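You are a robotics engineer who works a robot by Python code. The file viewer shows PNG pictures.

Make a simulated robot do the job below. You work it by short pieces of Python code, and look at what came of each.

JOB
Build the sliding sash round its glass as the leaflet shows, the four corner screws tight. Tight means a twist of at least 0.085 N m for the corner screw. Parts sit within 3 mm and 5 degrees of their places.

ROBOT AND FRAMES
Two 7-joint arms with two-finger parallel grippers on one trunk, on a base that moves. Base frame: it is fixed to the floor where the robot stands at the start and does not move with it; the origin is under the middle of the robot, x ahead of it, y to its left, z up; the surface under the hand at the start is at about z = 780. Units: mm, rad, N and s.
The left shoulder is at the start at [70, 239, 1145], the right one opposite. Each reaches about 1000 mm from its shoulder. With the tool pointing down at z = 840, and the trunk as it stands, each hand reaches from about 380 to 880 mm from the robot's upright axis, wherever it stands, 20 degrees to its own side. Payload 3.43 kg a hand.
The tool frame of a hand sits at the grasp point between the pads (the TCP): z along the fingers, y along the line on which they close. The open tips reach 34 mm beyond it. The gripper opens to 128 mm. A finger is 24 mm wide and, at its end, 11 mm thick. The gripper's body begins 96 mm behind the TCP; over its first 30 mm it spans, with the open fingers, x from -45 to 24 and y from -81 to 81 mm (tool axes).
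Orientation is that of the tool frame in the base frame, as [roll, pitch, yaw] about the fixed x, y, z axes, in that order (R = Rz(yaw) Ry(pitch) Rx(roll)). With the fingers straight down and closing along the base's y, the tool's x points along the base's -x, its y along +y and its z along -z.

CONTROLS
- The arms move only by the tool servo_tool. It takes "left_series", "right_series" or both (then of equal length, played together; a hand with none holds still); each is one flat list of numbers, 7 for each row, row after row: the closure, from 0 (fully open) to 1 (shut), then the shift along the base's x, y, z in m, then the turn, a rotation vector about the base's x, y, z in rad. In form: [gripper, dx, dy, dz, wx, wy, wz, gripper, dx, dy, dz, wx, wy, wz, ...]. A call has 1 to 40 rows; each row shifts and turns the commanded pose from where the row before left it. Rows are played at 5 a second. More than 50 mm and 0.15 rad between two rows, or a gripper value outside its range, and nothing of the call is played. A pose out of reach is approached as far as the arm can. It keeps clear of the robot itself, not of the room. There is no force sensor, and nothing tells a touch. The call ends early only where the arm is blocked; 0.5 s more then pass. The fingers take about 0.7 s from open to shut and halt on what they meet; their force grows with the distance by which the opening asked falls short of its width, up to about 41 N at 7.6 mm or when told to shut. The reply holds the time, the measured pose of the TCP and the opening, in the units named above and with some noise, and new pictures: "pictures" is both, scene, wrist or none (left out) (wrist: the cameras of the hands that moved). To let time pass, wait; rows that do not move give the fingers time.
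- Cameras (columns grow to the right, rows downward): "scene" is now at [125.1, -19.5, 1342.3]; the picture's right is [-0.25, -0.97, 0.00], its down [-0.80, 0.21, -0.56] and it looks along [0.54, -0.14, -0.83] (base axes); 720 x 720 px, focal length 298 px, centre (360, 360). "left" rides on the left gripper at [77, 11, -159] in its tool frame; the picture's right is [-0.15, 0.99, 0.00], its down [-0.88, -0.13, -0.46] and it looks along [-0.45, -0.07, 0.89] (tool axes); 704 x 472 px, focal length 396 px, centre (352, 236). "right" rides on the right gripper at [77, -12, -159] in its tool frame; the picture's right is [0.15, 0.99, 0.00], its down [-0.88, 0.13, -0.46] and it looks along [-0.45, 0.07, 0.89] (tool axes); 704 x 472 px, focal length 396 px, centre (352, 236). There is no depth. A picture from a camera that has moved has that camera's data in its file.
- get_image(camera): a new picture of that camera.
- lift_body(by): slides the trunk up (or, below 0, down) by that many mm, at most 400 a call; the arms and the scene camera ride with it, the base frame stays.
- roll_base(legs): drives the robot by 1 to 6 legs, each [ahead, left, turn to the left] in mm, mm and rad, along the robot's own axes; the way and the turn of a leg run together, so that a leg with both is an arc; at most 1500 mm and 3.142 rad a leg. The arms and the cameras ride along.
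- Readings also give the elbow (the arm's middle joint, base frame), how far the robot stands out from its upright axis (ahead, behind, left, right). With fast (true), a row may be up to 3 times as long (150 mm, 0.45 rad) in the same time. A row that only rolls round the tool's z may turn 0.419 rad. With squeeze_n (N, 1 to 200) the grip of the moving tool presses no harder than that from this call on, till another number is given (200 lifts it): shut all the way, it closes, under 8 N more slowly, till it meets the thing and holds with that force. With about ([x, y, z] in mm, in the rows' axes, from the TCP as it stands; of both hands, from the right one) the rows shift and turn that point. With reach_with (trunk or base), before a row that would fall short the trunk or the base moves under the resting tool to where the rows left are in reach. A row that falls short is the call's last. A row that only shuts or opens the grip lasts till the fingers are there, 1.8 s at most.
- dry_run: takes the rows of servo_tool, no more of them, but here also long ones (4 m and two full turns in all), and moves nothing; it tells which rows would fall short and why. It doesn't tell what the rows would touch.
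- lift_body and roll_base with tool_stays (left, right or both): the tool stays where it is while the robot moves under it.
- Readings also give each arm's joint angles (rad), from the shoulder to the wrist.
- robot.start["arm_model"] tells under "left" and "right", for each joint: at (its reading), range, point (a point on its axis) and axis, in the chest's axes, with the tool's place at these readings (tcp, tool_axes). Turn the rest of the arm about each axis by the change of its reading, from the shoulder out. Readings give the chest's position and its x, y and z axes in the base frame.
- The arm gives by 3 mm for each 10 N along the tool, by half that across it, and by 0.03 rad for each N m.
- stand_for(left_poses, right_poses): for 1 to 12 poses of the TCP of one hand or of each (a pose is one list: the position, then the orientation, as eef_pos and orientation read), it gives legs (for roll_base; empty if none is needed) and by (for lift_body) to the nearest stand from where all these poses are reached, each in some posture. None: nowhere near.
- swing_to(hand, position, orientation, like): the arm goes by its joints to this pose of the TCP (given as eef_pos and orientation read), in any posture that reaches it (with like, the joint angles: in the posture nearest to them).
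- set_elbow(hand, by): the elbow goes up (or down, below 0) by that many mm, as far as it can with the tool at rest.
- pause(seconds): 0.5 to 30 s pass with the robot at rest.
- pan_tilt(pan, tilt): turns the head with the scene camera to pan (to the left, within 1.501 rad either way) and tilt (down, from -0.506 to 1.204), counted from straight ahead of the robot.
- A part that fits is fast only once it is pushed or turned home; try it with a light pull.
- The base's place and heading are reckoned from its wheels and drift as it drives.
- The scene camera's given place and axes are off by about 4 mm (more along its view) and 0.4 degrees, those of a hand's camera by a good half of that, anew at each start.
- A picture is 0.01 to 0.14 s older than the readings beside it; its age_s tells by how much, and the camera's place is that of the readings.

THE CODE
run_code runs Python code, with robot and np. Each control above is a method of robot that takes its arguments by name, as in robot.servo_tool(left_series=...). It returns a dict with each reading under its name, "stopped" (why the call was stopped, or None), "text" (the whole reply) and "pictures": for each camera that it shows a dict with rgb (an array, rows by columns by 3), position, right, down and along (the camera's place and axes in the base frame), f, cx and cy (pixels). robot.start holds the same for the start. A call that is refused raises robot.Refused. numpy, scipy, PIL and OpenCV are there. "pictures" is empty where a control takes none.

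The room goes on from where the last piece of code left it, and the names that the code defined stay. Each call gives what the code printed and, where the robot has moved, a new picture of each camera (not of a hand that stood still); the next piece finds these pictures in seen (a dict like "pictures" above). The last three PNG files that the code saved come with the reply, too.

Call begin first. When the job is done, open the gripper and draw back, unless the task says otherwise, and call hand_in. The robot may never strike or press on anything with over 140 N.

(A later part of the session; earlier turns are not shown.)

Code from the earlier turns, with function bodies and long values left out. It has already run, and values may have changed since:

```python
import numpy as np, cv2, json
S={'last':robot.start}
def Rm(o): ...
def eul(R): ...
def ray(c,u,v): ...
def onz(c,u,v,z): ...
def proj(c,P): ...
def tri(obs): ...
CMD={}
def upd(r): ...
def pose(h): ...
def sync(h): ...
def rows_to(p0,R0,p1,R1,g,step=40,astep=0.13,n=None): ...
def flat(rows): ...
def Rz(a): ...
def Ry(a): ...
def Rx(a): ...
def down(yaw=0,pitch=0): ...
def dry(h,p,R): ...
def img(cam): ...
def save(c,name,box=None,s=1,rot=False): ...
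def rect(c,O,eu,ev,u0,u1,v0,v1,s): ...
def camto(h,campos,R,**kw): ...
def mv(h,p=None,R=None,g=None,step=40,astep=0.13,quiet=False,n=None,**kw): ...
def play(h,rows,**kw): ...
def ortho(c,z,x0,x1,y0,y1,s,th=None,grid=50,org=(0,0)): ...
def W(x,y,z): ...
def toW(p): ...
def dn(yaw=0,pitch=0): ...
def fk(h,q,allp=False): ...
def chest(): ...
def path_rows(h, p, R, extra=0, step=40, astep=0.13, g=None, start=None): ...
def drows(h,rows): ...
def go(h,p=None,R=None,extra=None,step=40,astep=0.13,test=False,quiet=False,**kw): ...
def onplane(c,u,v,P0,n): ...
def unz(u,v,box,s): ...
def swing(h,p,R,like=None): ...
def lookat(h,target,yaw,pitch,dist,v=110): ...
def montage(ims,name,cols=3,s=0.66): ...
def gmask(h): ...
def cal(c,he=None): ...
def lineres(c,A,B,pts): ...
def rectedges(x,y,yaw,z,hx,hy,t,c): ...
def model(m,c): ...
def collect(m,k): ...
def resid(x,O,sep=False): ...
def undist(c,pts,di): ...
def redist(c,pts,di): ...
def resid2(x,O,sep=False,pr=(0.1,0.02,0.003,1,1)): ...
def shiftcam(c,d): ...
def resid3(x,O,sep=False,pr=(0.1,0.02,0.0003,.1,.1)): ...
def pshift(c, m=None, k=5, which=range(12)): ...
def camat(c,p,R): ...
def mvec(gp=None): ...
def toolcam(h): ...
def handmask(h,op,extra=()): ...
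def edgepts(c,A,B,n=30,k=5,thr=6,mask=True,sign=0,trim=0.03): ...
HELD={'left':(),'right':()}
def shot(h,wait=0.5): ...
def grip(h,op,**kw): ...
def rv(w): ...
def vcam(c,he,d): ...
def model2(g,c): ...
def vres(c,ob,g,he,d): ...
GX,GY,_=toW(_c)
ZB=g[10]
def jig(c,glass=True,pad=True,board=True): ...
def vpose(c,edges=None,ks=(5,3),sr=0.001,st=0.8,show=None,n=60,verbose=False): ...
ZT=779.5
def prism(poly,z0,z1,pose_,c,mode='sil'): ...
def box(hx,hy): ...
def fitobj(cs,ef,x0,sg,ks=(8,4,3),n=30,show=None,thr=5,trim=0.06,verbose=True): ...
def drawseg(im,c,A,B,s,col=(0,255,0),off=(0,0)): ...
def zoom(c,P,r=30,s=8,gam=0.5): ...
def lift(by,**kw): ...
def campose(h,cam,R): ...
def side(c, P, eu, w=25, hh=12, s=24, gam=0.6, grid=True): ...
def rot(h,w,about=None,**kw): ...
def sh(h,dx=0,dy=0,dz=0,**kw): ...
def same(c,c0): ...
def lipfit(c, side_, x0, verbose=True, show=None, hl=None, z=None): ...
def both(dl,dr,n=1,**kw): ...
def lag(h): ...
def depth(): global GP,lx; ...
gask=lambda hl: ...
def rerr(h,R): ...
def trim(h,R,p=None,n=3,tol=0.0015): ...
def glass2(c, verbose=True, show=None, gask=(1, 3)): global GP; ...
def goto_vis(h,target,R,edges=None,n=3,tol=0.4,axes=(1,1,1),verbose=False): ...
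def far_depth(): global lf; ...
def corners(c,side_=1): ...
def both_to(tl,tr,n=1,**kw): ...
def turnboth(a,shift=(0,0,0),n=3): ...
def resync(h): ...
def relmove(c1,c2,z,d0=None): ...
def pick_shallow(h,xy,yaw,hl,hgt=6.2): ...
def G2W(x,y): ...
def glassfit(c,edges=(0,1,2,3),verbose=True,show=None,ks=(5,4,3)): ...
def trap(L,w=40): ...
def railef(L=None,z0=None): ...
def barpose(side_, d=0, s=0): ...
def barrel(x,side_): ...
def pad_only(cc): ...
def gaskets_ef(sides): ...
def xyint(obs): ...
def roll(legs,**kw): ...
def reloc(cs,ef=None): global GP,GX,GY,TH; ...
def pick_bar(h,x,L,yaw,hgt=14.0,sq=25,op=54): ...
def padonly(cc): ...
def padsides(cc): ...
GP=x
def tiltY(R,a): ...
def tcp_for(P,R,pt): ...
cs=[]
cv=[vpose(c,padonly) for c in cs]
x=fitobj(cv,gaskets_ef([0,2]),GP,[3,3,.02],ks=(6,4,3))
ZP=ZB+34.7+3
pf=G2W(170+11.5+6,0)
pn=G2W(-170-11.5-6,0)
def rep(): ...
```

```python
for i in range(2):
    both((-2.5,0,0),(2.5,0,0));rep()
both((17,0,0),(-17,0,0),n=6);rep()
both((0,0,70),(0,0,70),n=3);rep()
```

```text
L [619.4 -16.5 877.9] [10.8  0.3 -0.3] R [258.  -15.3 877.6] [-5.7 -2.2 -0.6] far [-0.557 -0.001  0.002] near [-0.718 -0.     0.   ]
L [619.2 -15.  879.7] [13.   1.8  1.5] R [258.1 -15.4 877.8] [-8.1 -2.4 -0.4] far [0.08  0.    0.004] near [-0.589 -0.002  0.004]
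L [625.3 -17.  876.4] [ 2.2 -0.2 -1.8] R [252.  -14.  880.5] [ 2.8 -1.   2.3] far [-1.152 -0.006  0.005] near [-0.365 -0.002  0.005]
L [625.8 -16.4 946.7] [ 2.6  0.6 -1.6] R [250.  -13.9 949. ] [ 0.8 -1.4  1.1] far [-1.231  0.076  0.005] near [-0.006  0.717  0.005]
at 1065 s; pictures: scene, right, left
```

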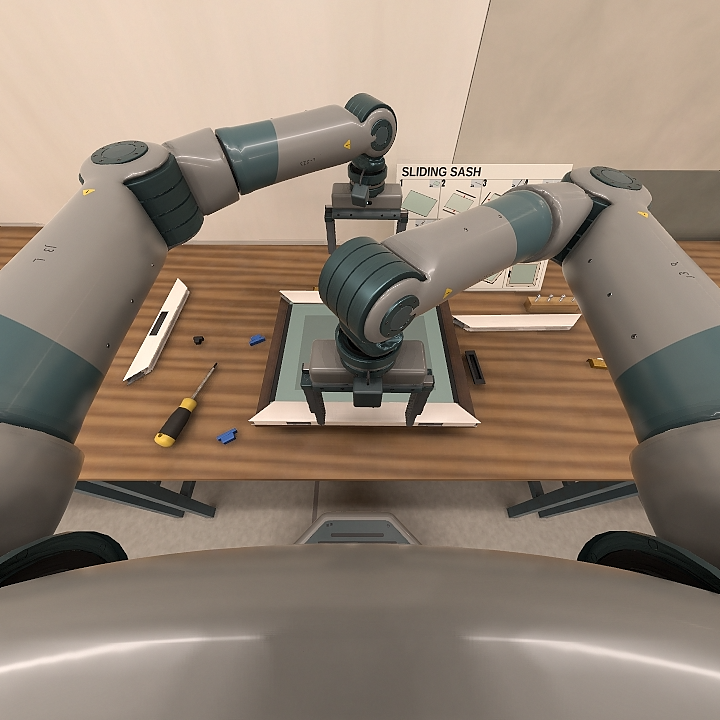

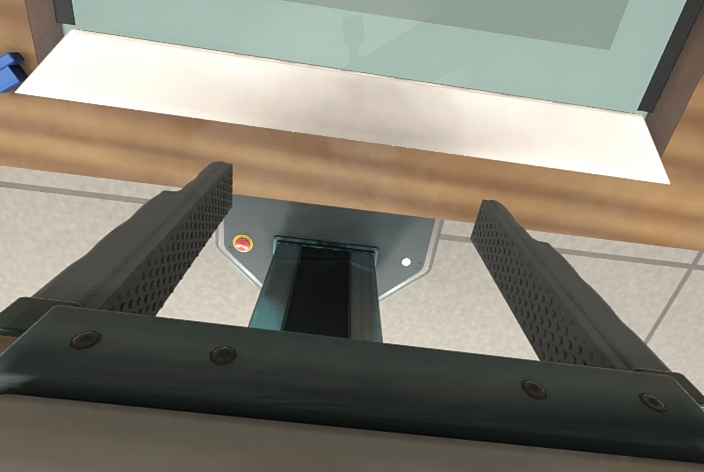

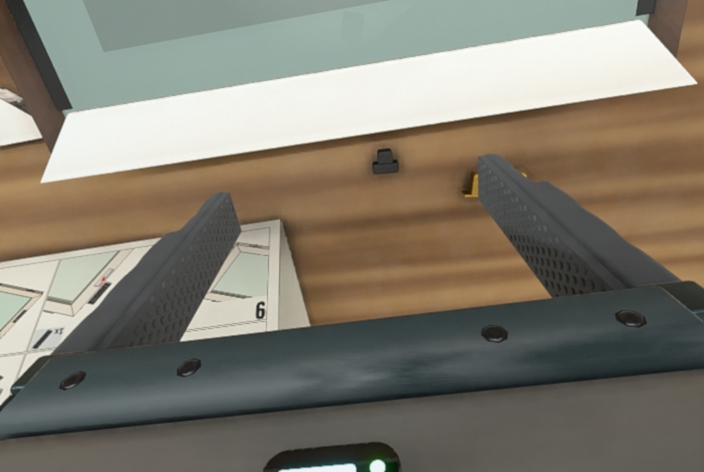

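```python
go('right',W(330,-100,980),dn(-np.pi*0.9),extra=0,quiet=True)
go('right',W(420,-400,1000),dn(-np.pi/2),extra=0,quiet=True)
def survey(h='left'):
    cs=[]
    for (x,y,yw) in [(520,-15,0),(440,-110,np.pi/2),(360,-15,np.pi)]:
        go(h,W(x,y,1030),dn(yw),extra=0,quiet=True);cs.append(vpose(shot(h),padonly))
    return cs
cs=survey()
def frame_ef(x,cc):
    E=gaskets_ef([0,2])(x,cc)
    for sd,s in ((1,x[3]),(3,x[4])):
        n=np.array([(0,-1),(1,0),(0,1),(-1,0)][sd],float);t=np.array([-n[1],n[0]])
        p=np.r_[x[:2]+Rz(x[2])[:2,:2]@(n*(150+x[5])+t*s),x[2]+np.arctan2(n[1],n[0])+np.pi/2]
        E+=railef(420,ZB)(p,cc)
    return E
x=fitobj(cs,frame_ef,np.r_[GP,0,0,0],[3,3,.02,3,3,2],ks=(6,4,3),show='a.png');print(GP,GX,GY)
```

```text
fit [438.458  -14.4792  -0.0072   0.1641   0.      -0.0737] +- [0.096 0.057 0.001 0.352 3.    0.089] res 0.07 [(0, 0, 20), (0, 1, 14), (0, 2, 17), (0, 3, 18), (1, 0, 30), (1, 2, 12), (1, 6, 10), (2, 0, 15), (2, 1, 21), (2, 6, 18)]
[438.7936 -14.9174  -0.0102] 438.69362522589233 -16.130442749189193
at 1079 s; pictures: scene, right, left
```

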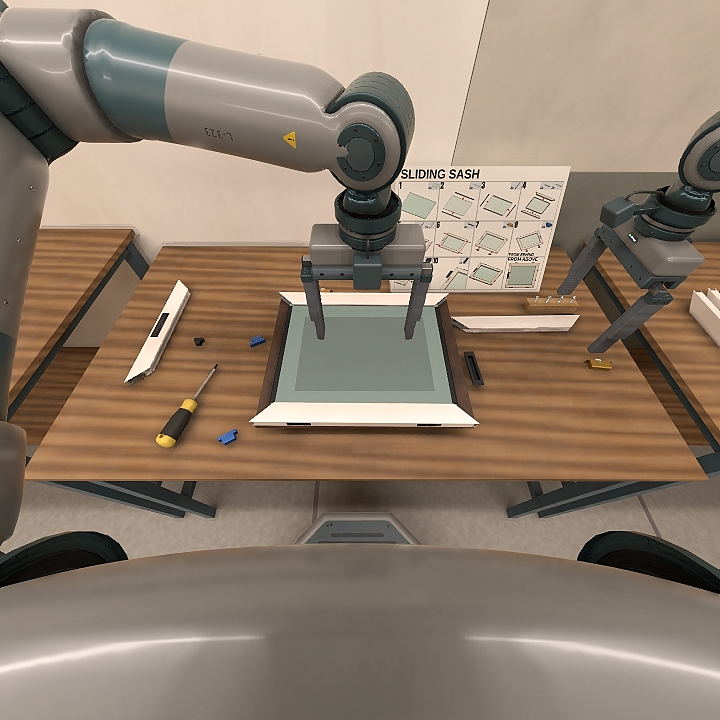

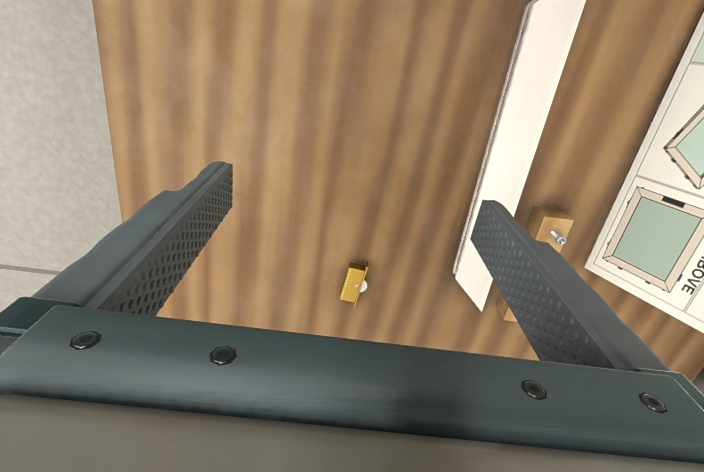

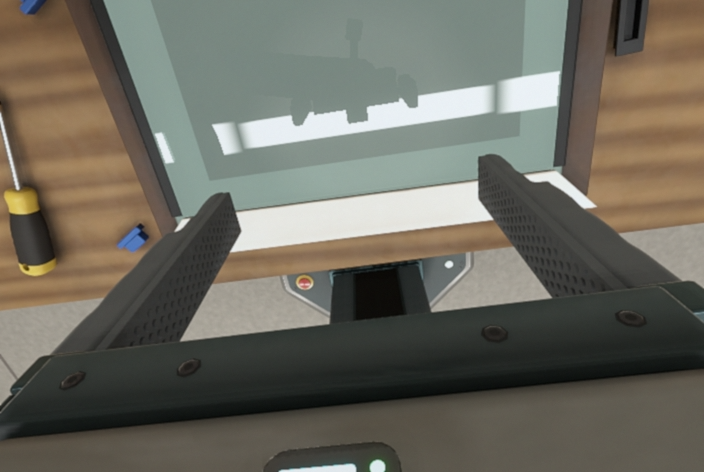

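```python
GP=x[:3].copy()
go('left',W(450,200,1030),dn(0.5),extra=0,quiet=True)
R=dn(-0.8,0.55);Pm=np.r_[G2W(150,190),ZB+9]
tp=W(*Pm)+W(-20,20,45)
go('left',tp+W(0,0,40),R,extra=0,quiet=True);go('left',tp,R,extra=0)
c1=shot('left');save(zoom(c1,W(*Pm),r=90,s=5,gam=1),'a.png')
```

```text
left W [574.1 193.8 892.5] err [ 4.3 -0.7 -1. ] [-0.001  0.001  0.003] q [ 1.29  0.9  -1.42  1.93 -1.9   1.03 -2.88] t 1087.2
at 1088 s; pictures: scene, left, a.png
```

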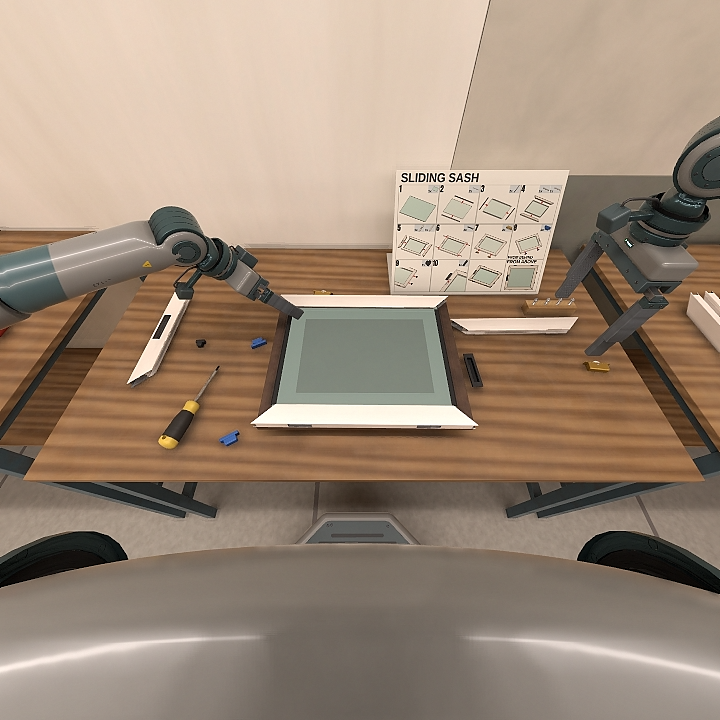

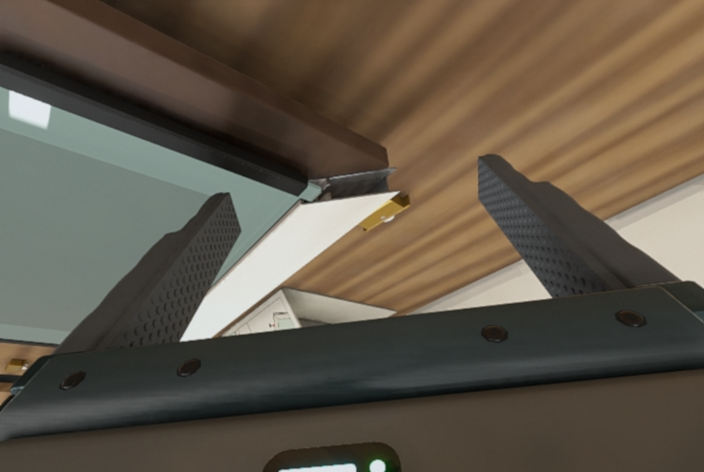

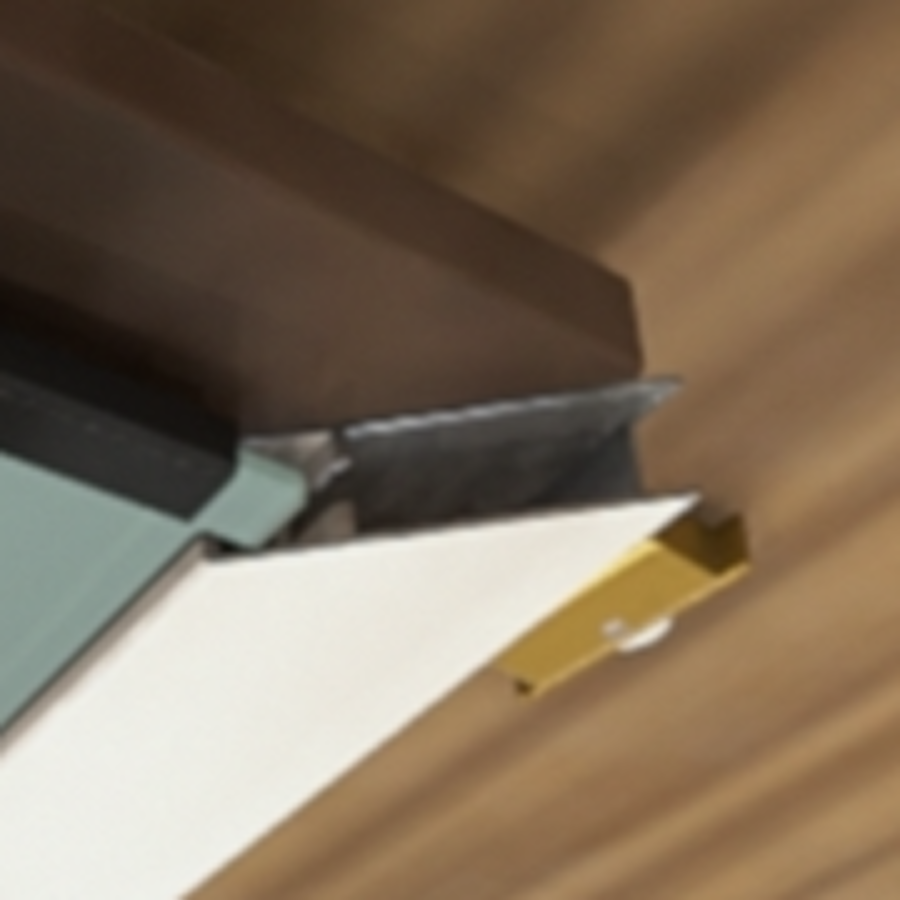

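```python
go('left',CMD['left'][0]+W(0,0,90),extra=0,quiet=True)
go('left',W(520,490,1000),dn(0),extra=0,quiet=True);c1=shot('left')
go('left',W(560,490,980),dn(np.pi/2),extra=0,quiet=True);c2=shot('left')
go('left',W(600,490,980),dn(0),extra=0,quiet=True);c3=shot('left')
rH=fitobj([c1,c2,c3],railef(340),[556,491,np.pi],[8,8,.05],ks=(14,6,3),show='a.png')
for c in (c1,c2,c3): fitobj([c],railef(340),rH,[8,8,.05],ks=(6,3))
```

```text
fit [556.3328 490.4703   3.1328] +- [0.173 0.058 0.001] res 0.39 [(0, 0, 27), (0, 2, 30), (0, 3, 26), (1, 0, 30), (1, 1, 30), (1, 3, 30), (2, 0, 20), (2, 2, 22), (2, 3, 30)]
fit [556.0021 489.8325   3.1309] +- [0.322 0.093 0.001] res 0.22 [(0, 0, 27), (0, 2, 30), (0, 3, 26)]
fit [555.447  491.1865   3.1305] +- [0.22  0.078 0.001] res 0.15 [(0, 0, 30), (0, 1, 30), (0, 3, 30)]
fit [556.7309 490.6813   3.1316] +- [0.295 0.115 0.002] res 0.2 [(0, 0, 20), (0, 2, 22), (0, 3, 30)]
at 1099 s; pictures: scene, left
```

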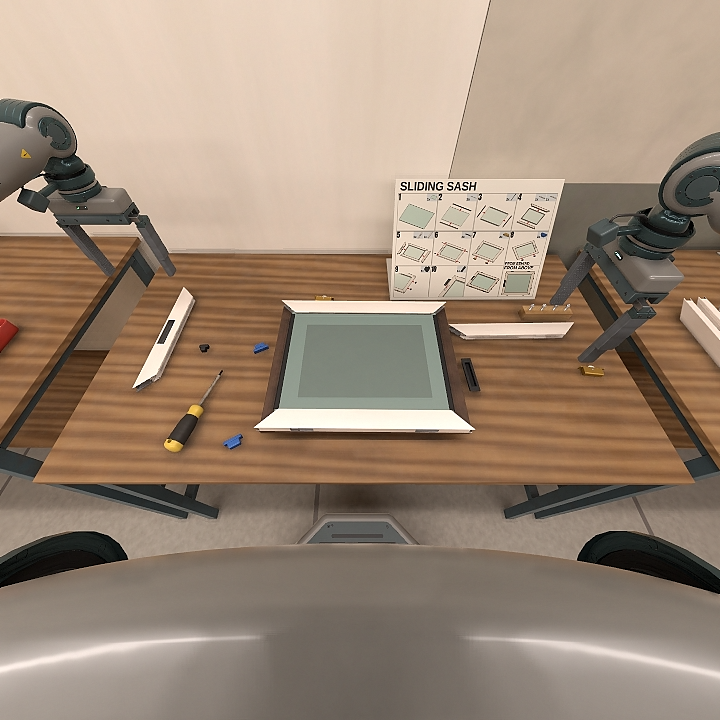

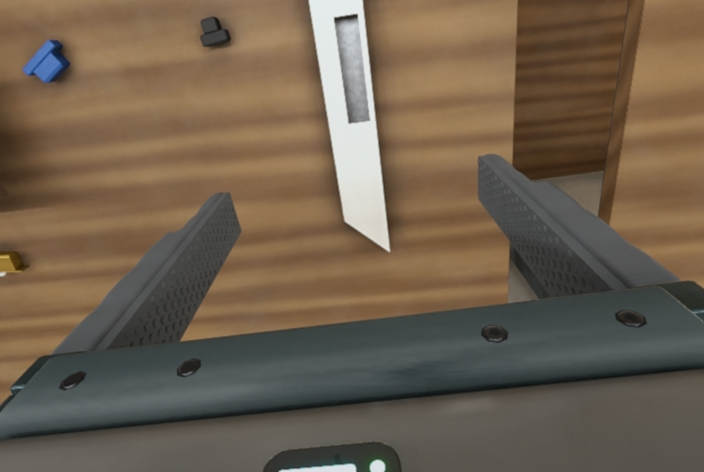

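```python
def rect_ef(z):
    def ef(x,c): return [(e[0],e[1]) for e in prism(box(x[3],x[4]),z,z,x,c,mode='top')]
    return ef
PK=[]
for c in (c1,c2,c3):
    xs=fitobj([c],railef(340),rH,[8,8,.05],ks=(6,3),verbose=False)
    p0=np.r_[xs[:2]+Rz(xs[2])[:2,:2]@[0,-5],xs[2],39,9]
    xp=fitobj([c],rect_ef(ZT+18),p0,[4,4,.005,3,3],ks=(6,4,3),verbose=False)
    rel=Rz(-xs[2])[:2,:2]@(xp[:2]-xs[:2]);print(rel.round(2),xp[2]-xs[2],xp[3:].round(2));PK.append(np.r_[rel,xp[3:]])
PK=np.mean(PK,0)
yaw=rH[2]-np.pi
dRH,hgH=pick_bar('left',rH,340,yaw)
```

```text
[ 0.88 -6.01] -0.0005001724540729668 [40.04  9.  ]
[-0.01 -6.3 ] -0.0007982013003888788 [40.01  9.24]
[ 0.87 -6.06] -0.0007639237488268336 [40.11  9.13]
lateral 0.02 dyaw -0.0
1 [556.9 491.3 814.5] [-0.05 -0.02 -3.01]
-1 [556.9 491.5 812.9] [-0.09  0.21 -0.82]
-2.5 [556.9 491.5 812.9] [-0.   -0.01 -0.04]
 up 14.0 13.6 826.9
open 39.5 rot [0.0006 0.004  0.0012] tcp [557.3 490.5 826.8]
open 39.5
at 1111 s; pictures: scene, left
```

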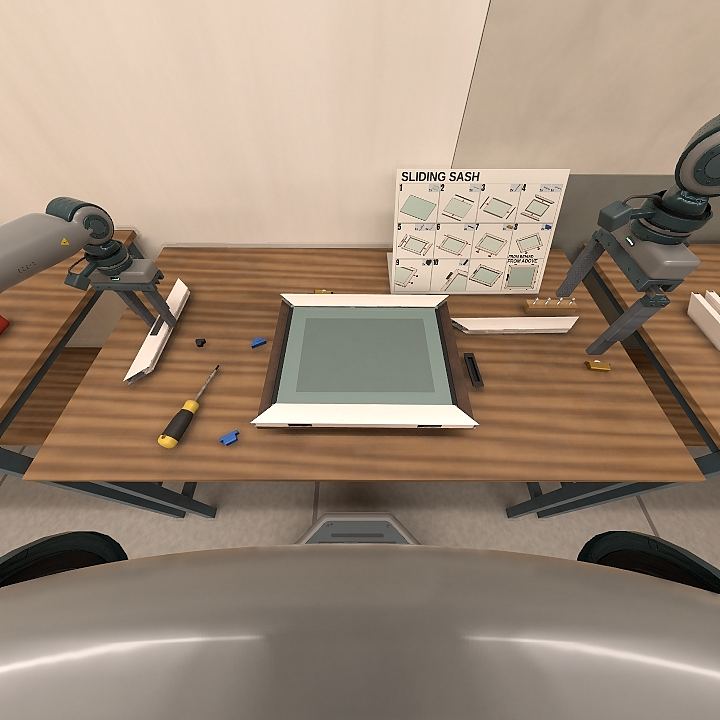

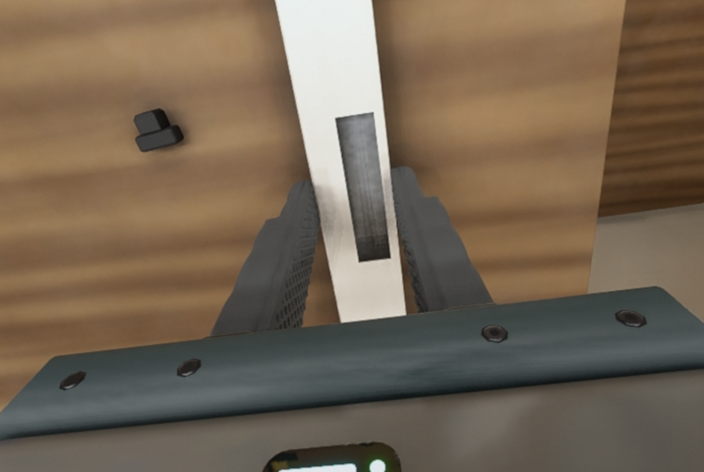

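```python
sh('left',dz=90,step=20,quiet=True)
RS=dn(GP[2])@dRH
bp=barpose(2,d=16)
go('left',W(*bp[:2],ZB+34.7+hgH+40),RS,step=25,extra=0)
go('left',W(*bp[:2],ZB+34.7+hgH+6),RS,step=10,extra=0)
def stile_ef(x,c):
    z=x[3];E=[None if e[2] else e for e in prism(trap(340,40.2),z-18,z,x,c,mode='top')]
    p=np.r_[x[:2]+Rz(x[2])[:2,:2]@[0,-6.1],x[2]]
    return E+[(e[0],e[1]) for e in prism(box(40,9.1),z,z,p,c,mode='top')]
def measH():
    c=shot('left');c=vpose(c,lambda cc:[None if i<4 else e for i,e in enumerate(padonly(cc))]+[e for e in frame_ef(np.r_[GP,0.16,0.7,0],cc)][1:2],verbose=True)
    cu=dict(c);cu['mask']=handmask('left',c['open'],())
    t=toW(c['tcp'][0]);x=fitobj([cu],stile_ef,[t[0],t[1],GP[2]+np.pi,t[2]-34.7-hgH+18],[3,3,.02,2],ks=(6,4,3),n=60,verbose=False)
    print('rel',barrel(x,2).round(3),'h',(x[3]-18-ZB).round(2),'lag',lag('left'),'rot',rerr('left',RS).round(4));return c,x
c,x=measH();save(c['rgb'],'a.png')
```

```text
left W [442.6 191.1 928.2] err [ 2.7 -0.4  0.4] [-0.001  0.    -0.003] q [ 1.39  0.75 -1.36  2.1  -1.64  1.71 -1.83] t 1116.1
left W [443.5 192.6 894. ] err [3.6 1.1 0.2] [-0.001  0.    -0.003] q [ 1.33  0.75 -1.39  2.09 -1.71  1.67 -1.84] t 1117.3
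vis tcp [443.27 193.4  894.08] cmd [439.9 191.5 893.8] d [ 0.    0.51 -0.12] [ 0.  -0.1 -0.5] 
rel [17.736 -1.607 -0.004] h 7.19 lag [3.3 1.4 0.4] rot [-0.0012  0.     -0.0026]
at 1118 s; pictures: scene, left, a.png
```

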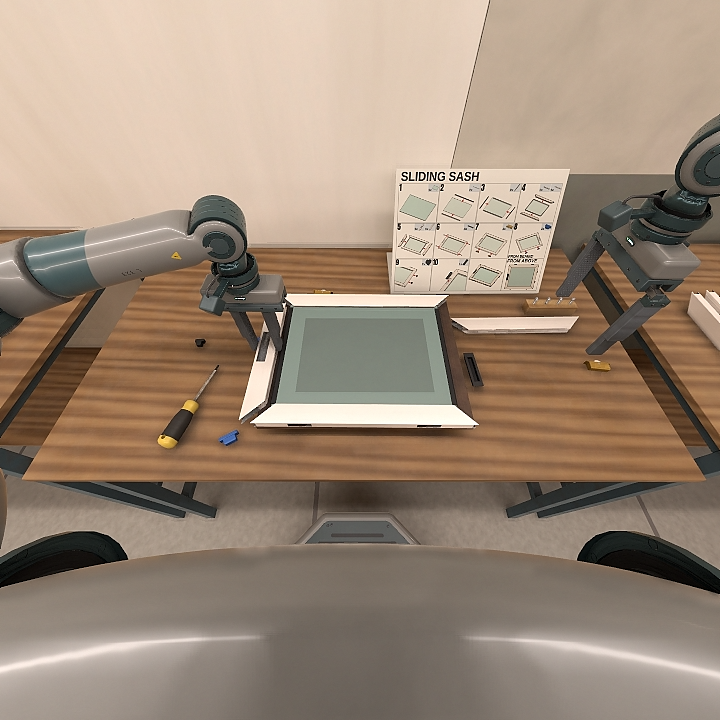

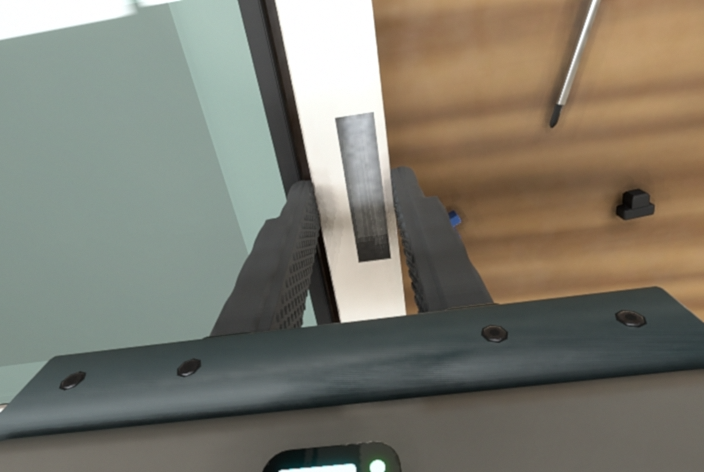

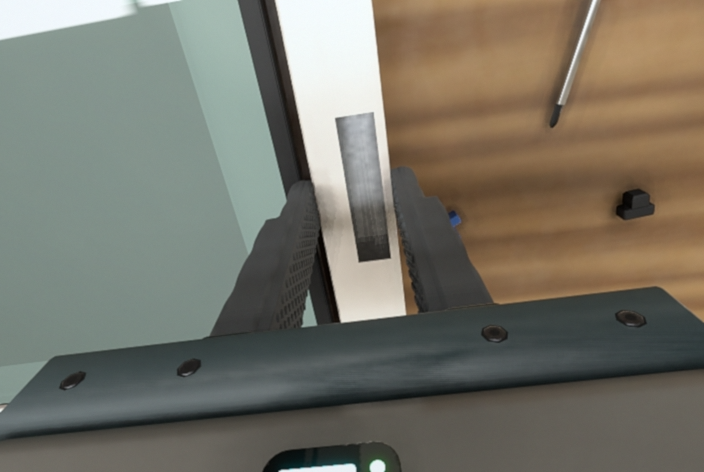

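```python
mv('left',CMD['left'][0]+W(-2,-2,-4),Rz(0.003)@RS,quiet=True);c,x=measH()
sh('left',dz=-2.2,quiet=True);c,x=measH()
sh('left',dz=-1,quiet=True);c,x=measH()
```

```text
vis tcp [440.57 190.77 889.74] cmd [437.9 189.5 889.8] d [ 0.01  0.7  -0.16] [ 0.  -0.1 -0.6] 
rel [15.088  1.079 -0.004] h 2.85 lag [2.6 0.5 0.1] rot [-0.0012  0.     -0.0026]
vis tcp [440.74 191.49 888.59] cmd [437.9 189.5 887.6] d [-0.   -0.37  0.09] [-0.  -0.1 -0.5] 
rel [15.812  0.908 -0.004] h 1.69 lag [2.8 2.3 0.9] rot [-0.0012  0.     -0.0026]
vis tcp [440.74 191.05 888.19] cmd [437.9 189.5 886.6] d [-0.   -0.39  0.09] [-0.  -0.1 -0.4] 
rel [15.378  0.906 -0.004] h 1.38 lag [2.8 1.9 1.5] rot [-0.0012 -0.001  -0.0026]
at 1121 s; pictures: scene, left
```

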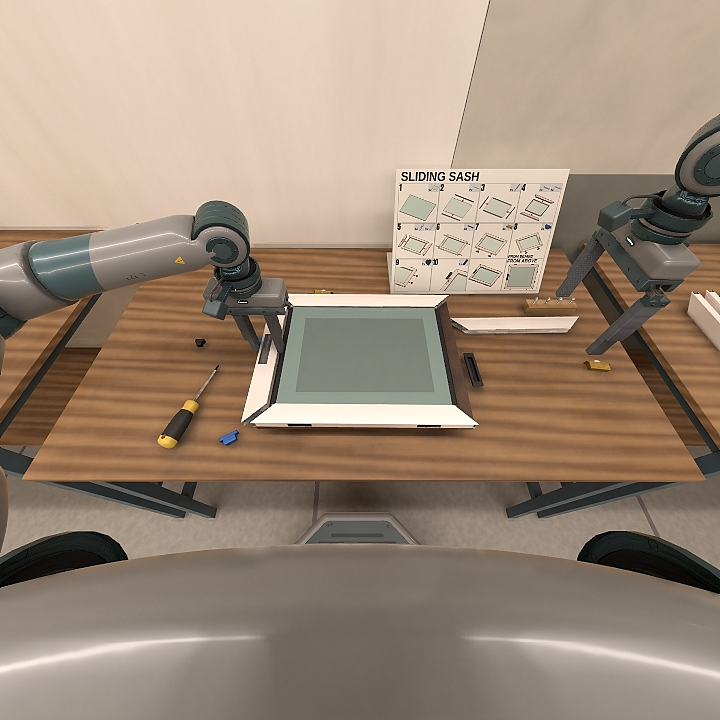

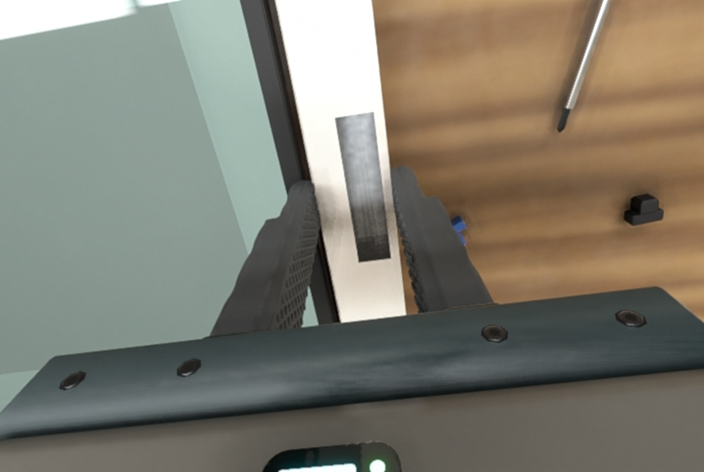

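```python
mv('left',CMD['left'][0]+W(0.3,0,0.3),Rz(0.005)@RS,quiet=True)
def measH2():
    c=shot('left');c=vpose(c,padonly)
    cu=dict(c);cu['mask']=handmask('left',c['open'],())
    t=toW(c['tcp'][0]);x=fitobj([cu],stile_ef,[t[0],t[1],GP[2]+np.pi,t[2]-34.7-hgH+18],[3,3,.02,2],ks=(6,4,3),n=60,verbose=False)
    g=fitobj([cu],gaskets_ef([2]),GP,[.01,3,.02],ks=(4,3),verbose=False)
    print('tcp',t.round(1),'rel',barrel(x,2).round(3),'h',(x[3]-18-ZB).round(2),'lag',lag('left'),'rot',rerr('left',RS).round(4),'glass',(g-GP).round(3));return c,x
c,x=measH2()
for i in range(4):
    sh('left',dy=-2.3,quiet=True);c,x=measH2()
```

```text
tcp [440.8 191.8 888.1] rel [16.067  0.91   0.005] h 1.17 lag [2.5 2.2 1.2] rot [-0.0012  0.001   0.0054] glass [0.    0.457 0.002]
tcp [441.8 188.4 887.6] rel [12.718 -0.109  0.005] h 0.57 lag [3.6 1.2 0.7] rot [-0.0012  0.003   0.0054] glass [0.    0.101 0.002]
tcp [441.4 186.8 886.2] rel [11.077  0.257  0.005] h -0.76 lag [ 3.1  1.8 -0.7] rot [-0.0012  0.001   0.0054] glass [0.    0.354 0.001]
tcp [442.5 183.4 888.8] rel [ 7.758 -0.897  0.005] h 1.83 lag [4.3 0.8 1.9] rot [-0.0012  0.001   0.0054] glass [-0.    -1.456  0.001]
tcp [443.  182.2 888. ] rel [ 6.546 -1.408  0.005] h 1.02 lag [4.8 1.9 1.1] rot [-0.0012  0.001   0.0054] glass [0.    0.119 0.002]
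at 1126 s; pictures: scene, left
```

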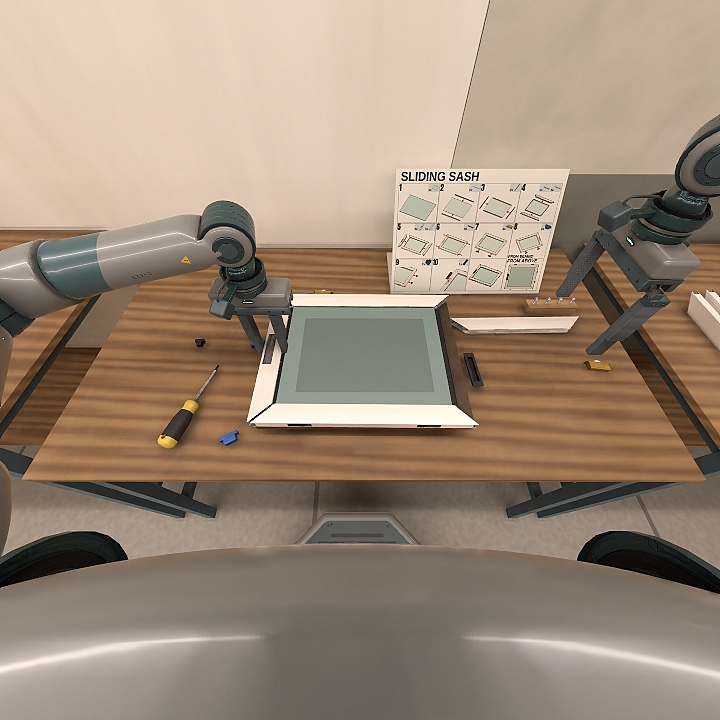

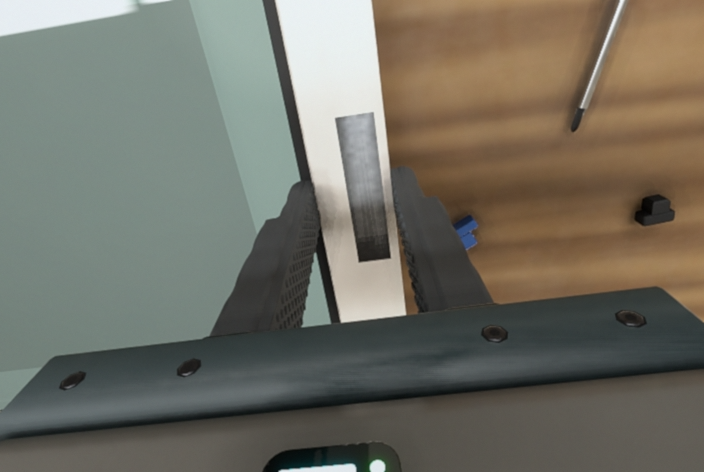

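```python
sh('left',dx=-1.2,dy=-2.0,quiet=True);c,x=measH2()
for i in range(2):
    sh('left',dy=-2.0,quiet=True);c,x=measH2()
```

```text
tcp [438.3 179.8 887.7] rel [4.049 3.281 0.005] h 0.64 lag [2.7 1.4 0.6] rot [-0.0012  0.001   0.0054] glass [0.    0.02  0.002]
tcp [438.2 177.  887.1] rel [1.313 3.312 0.005] h 0.06 lag [2.8 0.7 0. ] rot [-0.0012  0.001   0.0054] glass [0.    0.727 0.004]
tcp [438.6 175.5 888.3] rel [-0.128  2.993  0.003] h 1.08 lag [2.5 1.2 1.3] rot [0.001  0.003  0.0034] glass [-0.    -0.474  0.006]
at 1129 s; pictures: scene, left
```

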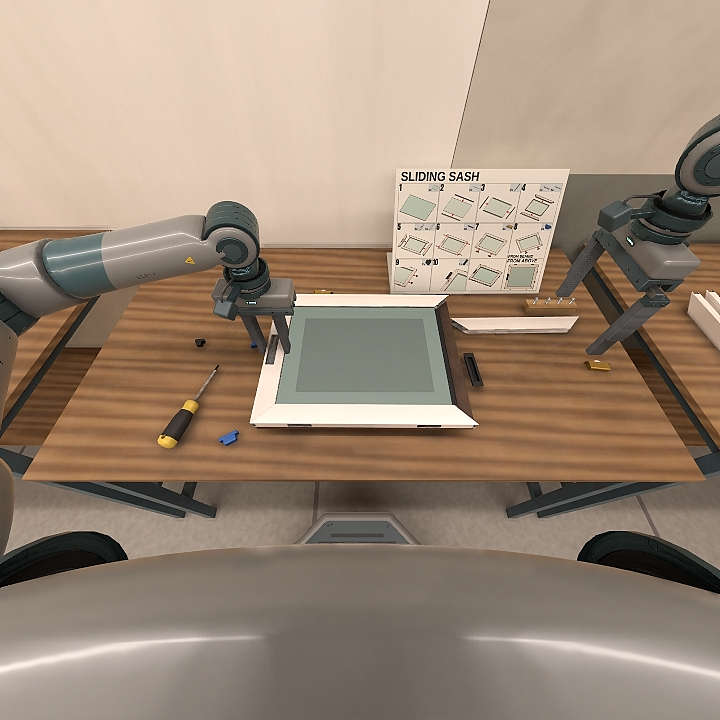

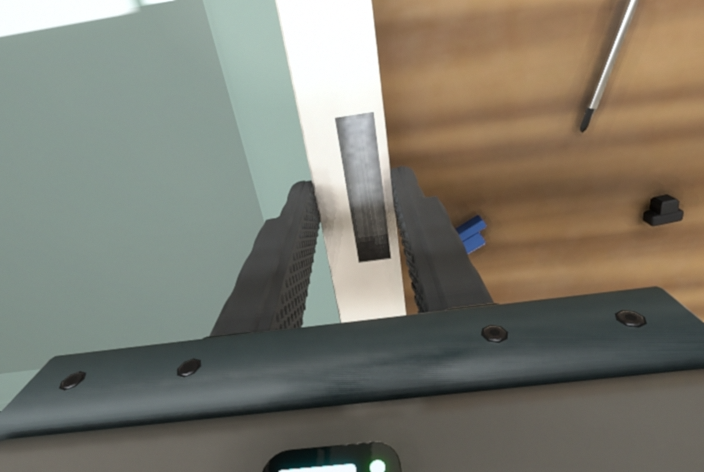

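```python
grip('left',56,squeeze_n=200);HELD['left']=();sh('left',dz=25,step=10,quiet=True);grip('left',128)
go('left',W(440,100,990),dn(0),extra=0,quiet=True)
cs=[]
for (x_,y_,yw) in [(520,120,0),(440,130,np.pi/2),(360,120,np.pi)]:
    go('left',W(x_,y_,990),dn(yw),extra=0,quiet=True);cs.append(vpose(shot('left'),padonly,verbose=True))
for sd,L in ((1,420),(3,420),(2,340)):
    x=fitobj(cs,railef(L,ZB),barpose(sd),[3,3,.02],ks=(5,4,3));print(sd,barrel(x,sd).round(3))
ims=[]
for c,sx in ((cs[0],1),(cs[2],-1)):
    P=G2W(150*sx,190);ims.append(ortho(c,ZB+18,P[0]-40,P[0]+40,P[1]-40,P[1]+40,8,grid=10))
montage(ims,'a.png',cols=2,s=1);montage(cs,'b.png',cols=2,s=1)
```

```text
vis tcp [523.58 121.76 990.15] cmd [520. 120. 990.] d [-0.31  0.49 -0.55] [0.2 0.1 0.5] 
vis tcp [443.37 132.06 989.52] cmd [440. 130. 990.] d [0.87 0.12 0.62] [ 0.  -0.1 -0.9] 
vis tcp [362.92 121.91 988.97] cmd [360. 120. 990.] d [-0.47  0.35  0.17] [0.1 0.1 0.6] 
fit [588.4268 -15.5523   1.5643] +- [0.135 3.    0.001] res 0.05 [(0, 0, 19), (1, 0, 13)]
1 [-0.027 -0.     0.001]
fit [288.4289 -13.4058   4.7075] +- [0.189 3.    0.001] res 0.05 [(1, 0, 9), (2, 0, 16)]
3 [0.033 0.    0.002]
fit [438.2081 175.6189   3.1417] +- [0.208 0.071 0.001] res 0.42 [(0, 0, 15), (0, 3, 30), (1, 0, 18), (1, 1, 13), (2, 0, 18), (2, 1, 29)]
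2 [0.091 1.61  0.007]
at 1142 s; pictures: scene, left, a.png, b.png
```

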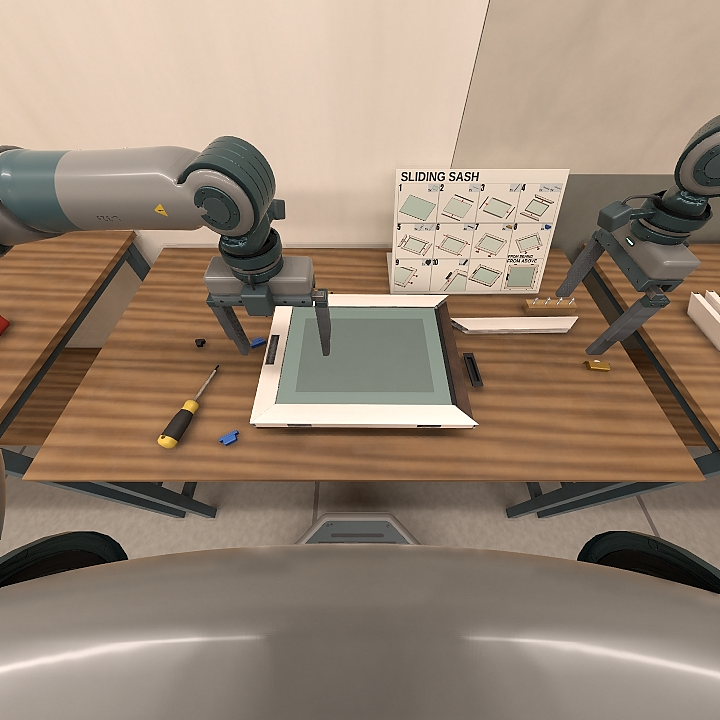

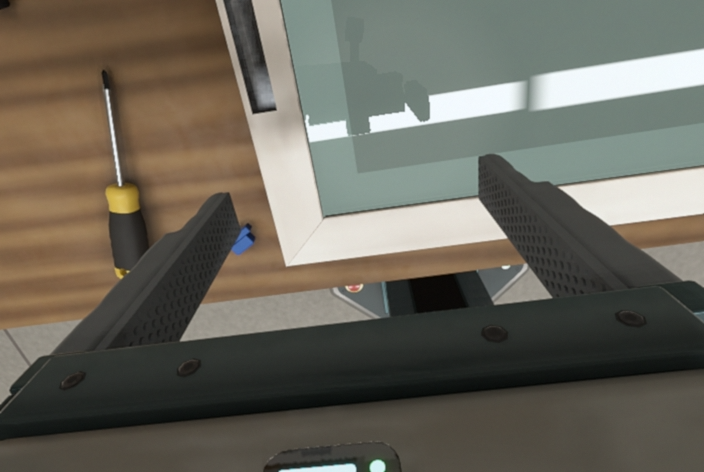

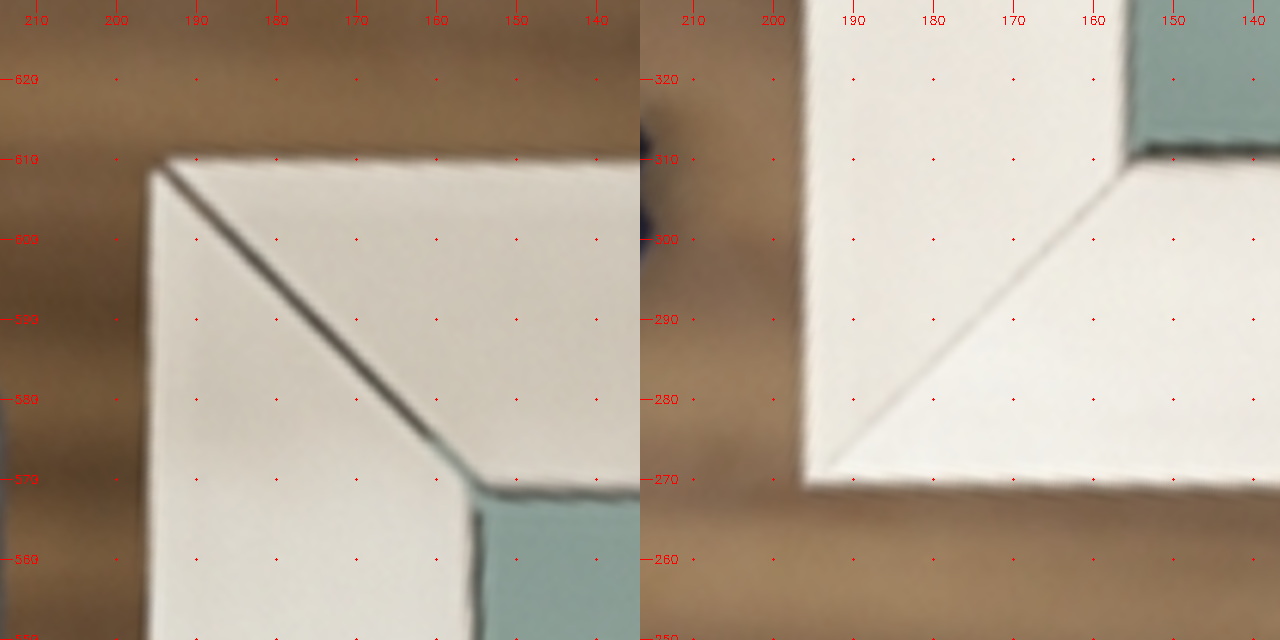

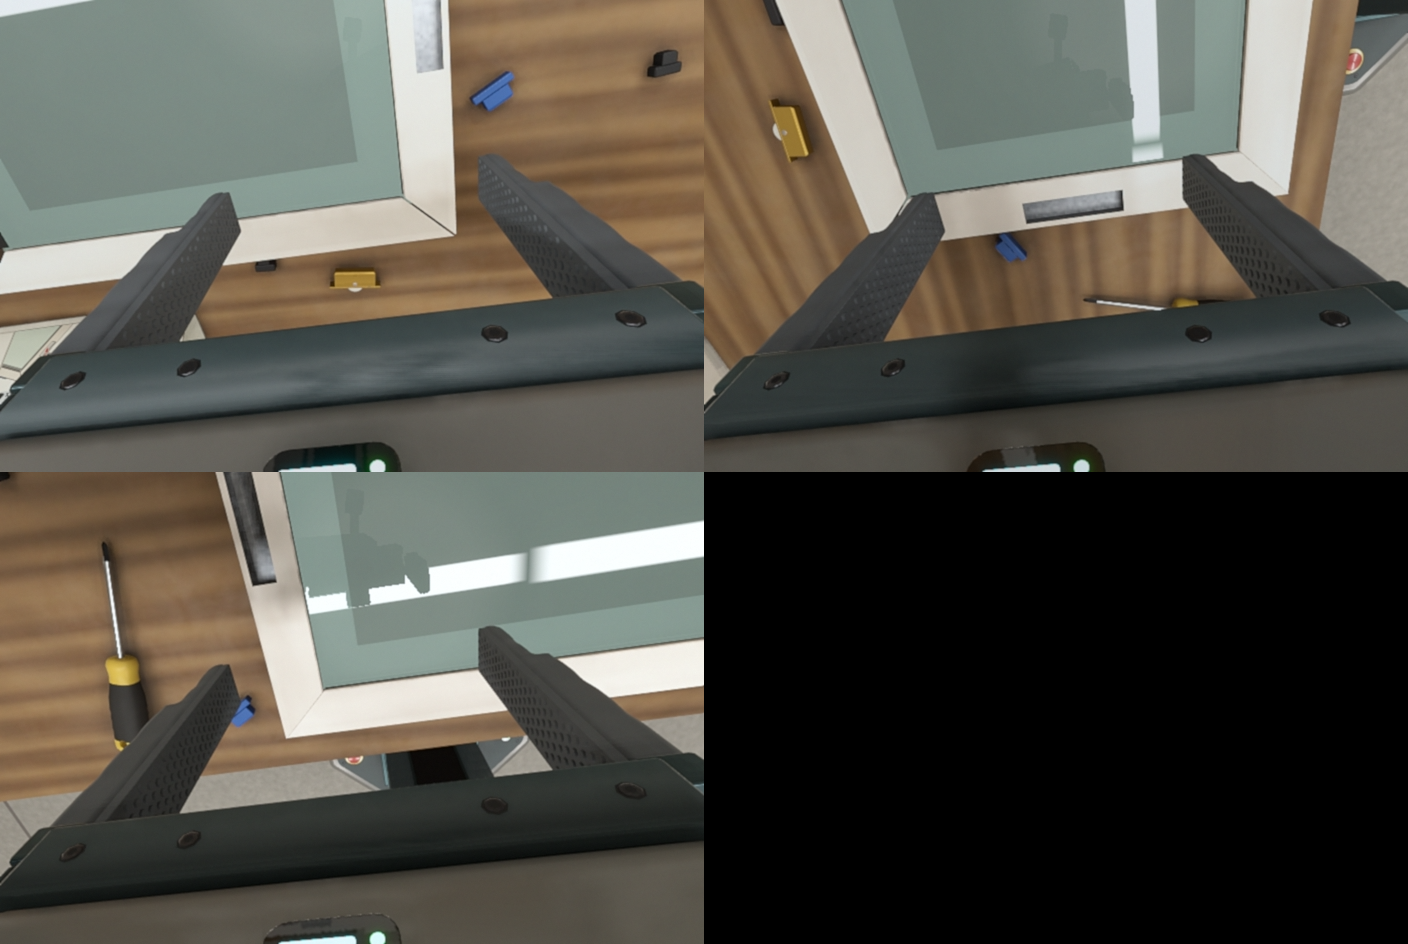

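```python
go('left',W(420,330,1000),dn(np.pi/2),extra=0,quiet=True)
cs=[]
for (x_,y_,z_,yw) in [(560,-370,980,-np.pi/2),(560,-450,980,-np.pi/2),(540,-412,980,0)]:
    go('right',W(x_,y_,z_),dn(yw),extra=0,quiet=True);cs.append(shot('right'))
rP=fitobj(cs,railef(340),[573,-412,np.pi/2],[8,8,.05],ks=(14,6,3),show='c.png')
for c in cs: fitobj([c],railef(340),rP,[8,8,.05],ks=(6,3))
montage(cs,'b.png',cols=2,s=1)
```

```text
fit [ 568.9942 -411.1444    1.594 ] +- [0.055 0.162 0.001] res 0.41 [(0, 0, 29), (0, 1, 5), (0, 2, 30), (0, 3, 25), (1, 0, 21), (1, 2, 22), (1, 3, 30), (2, 0, 21), (2, 1, 30), (2, 3, 30)]
fit [ 568.8071 -412.2483    1.5925] +- [0.087 0.281 0.001] res 0.21 [(0, 0, 29), (0, 1, 6), (0, 2, 30), (0, 3, 24)]
fit [ 569.3668 -412.7037    1.5933] +- [0.11  0.294 0.002] res 0.22 [(0, 0, 21), (0, 2, 22), (0, 3, 30)]
fit [ 569.0523 -410.2696    1.5905] +- [0.097 0.425 0.003] res 0.18 [(0, 0, 21), (0, 1, 30), (0, 3, 30)]
at 1153 s; pictures: scene, right, left, b.png
```

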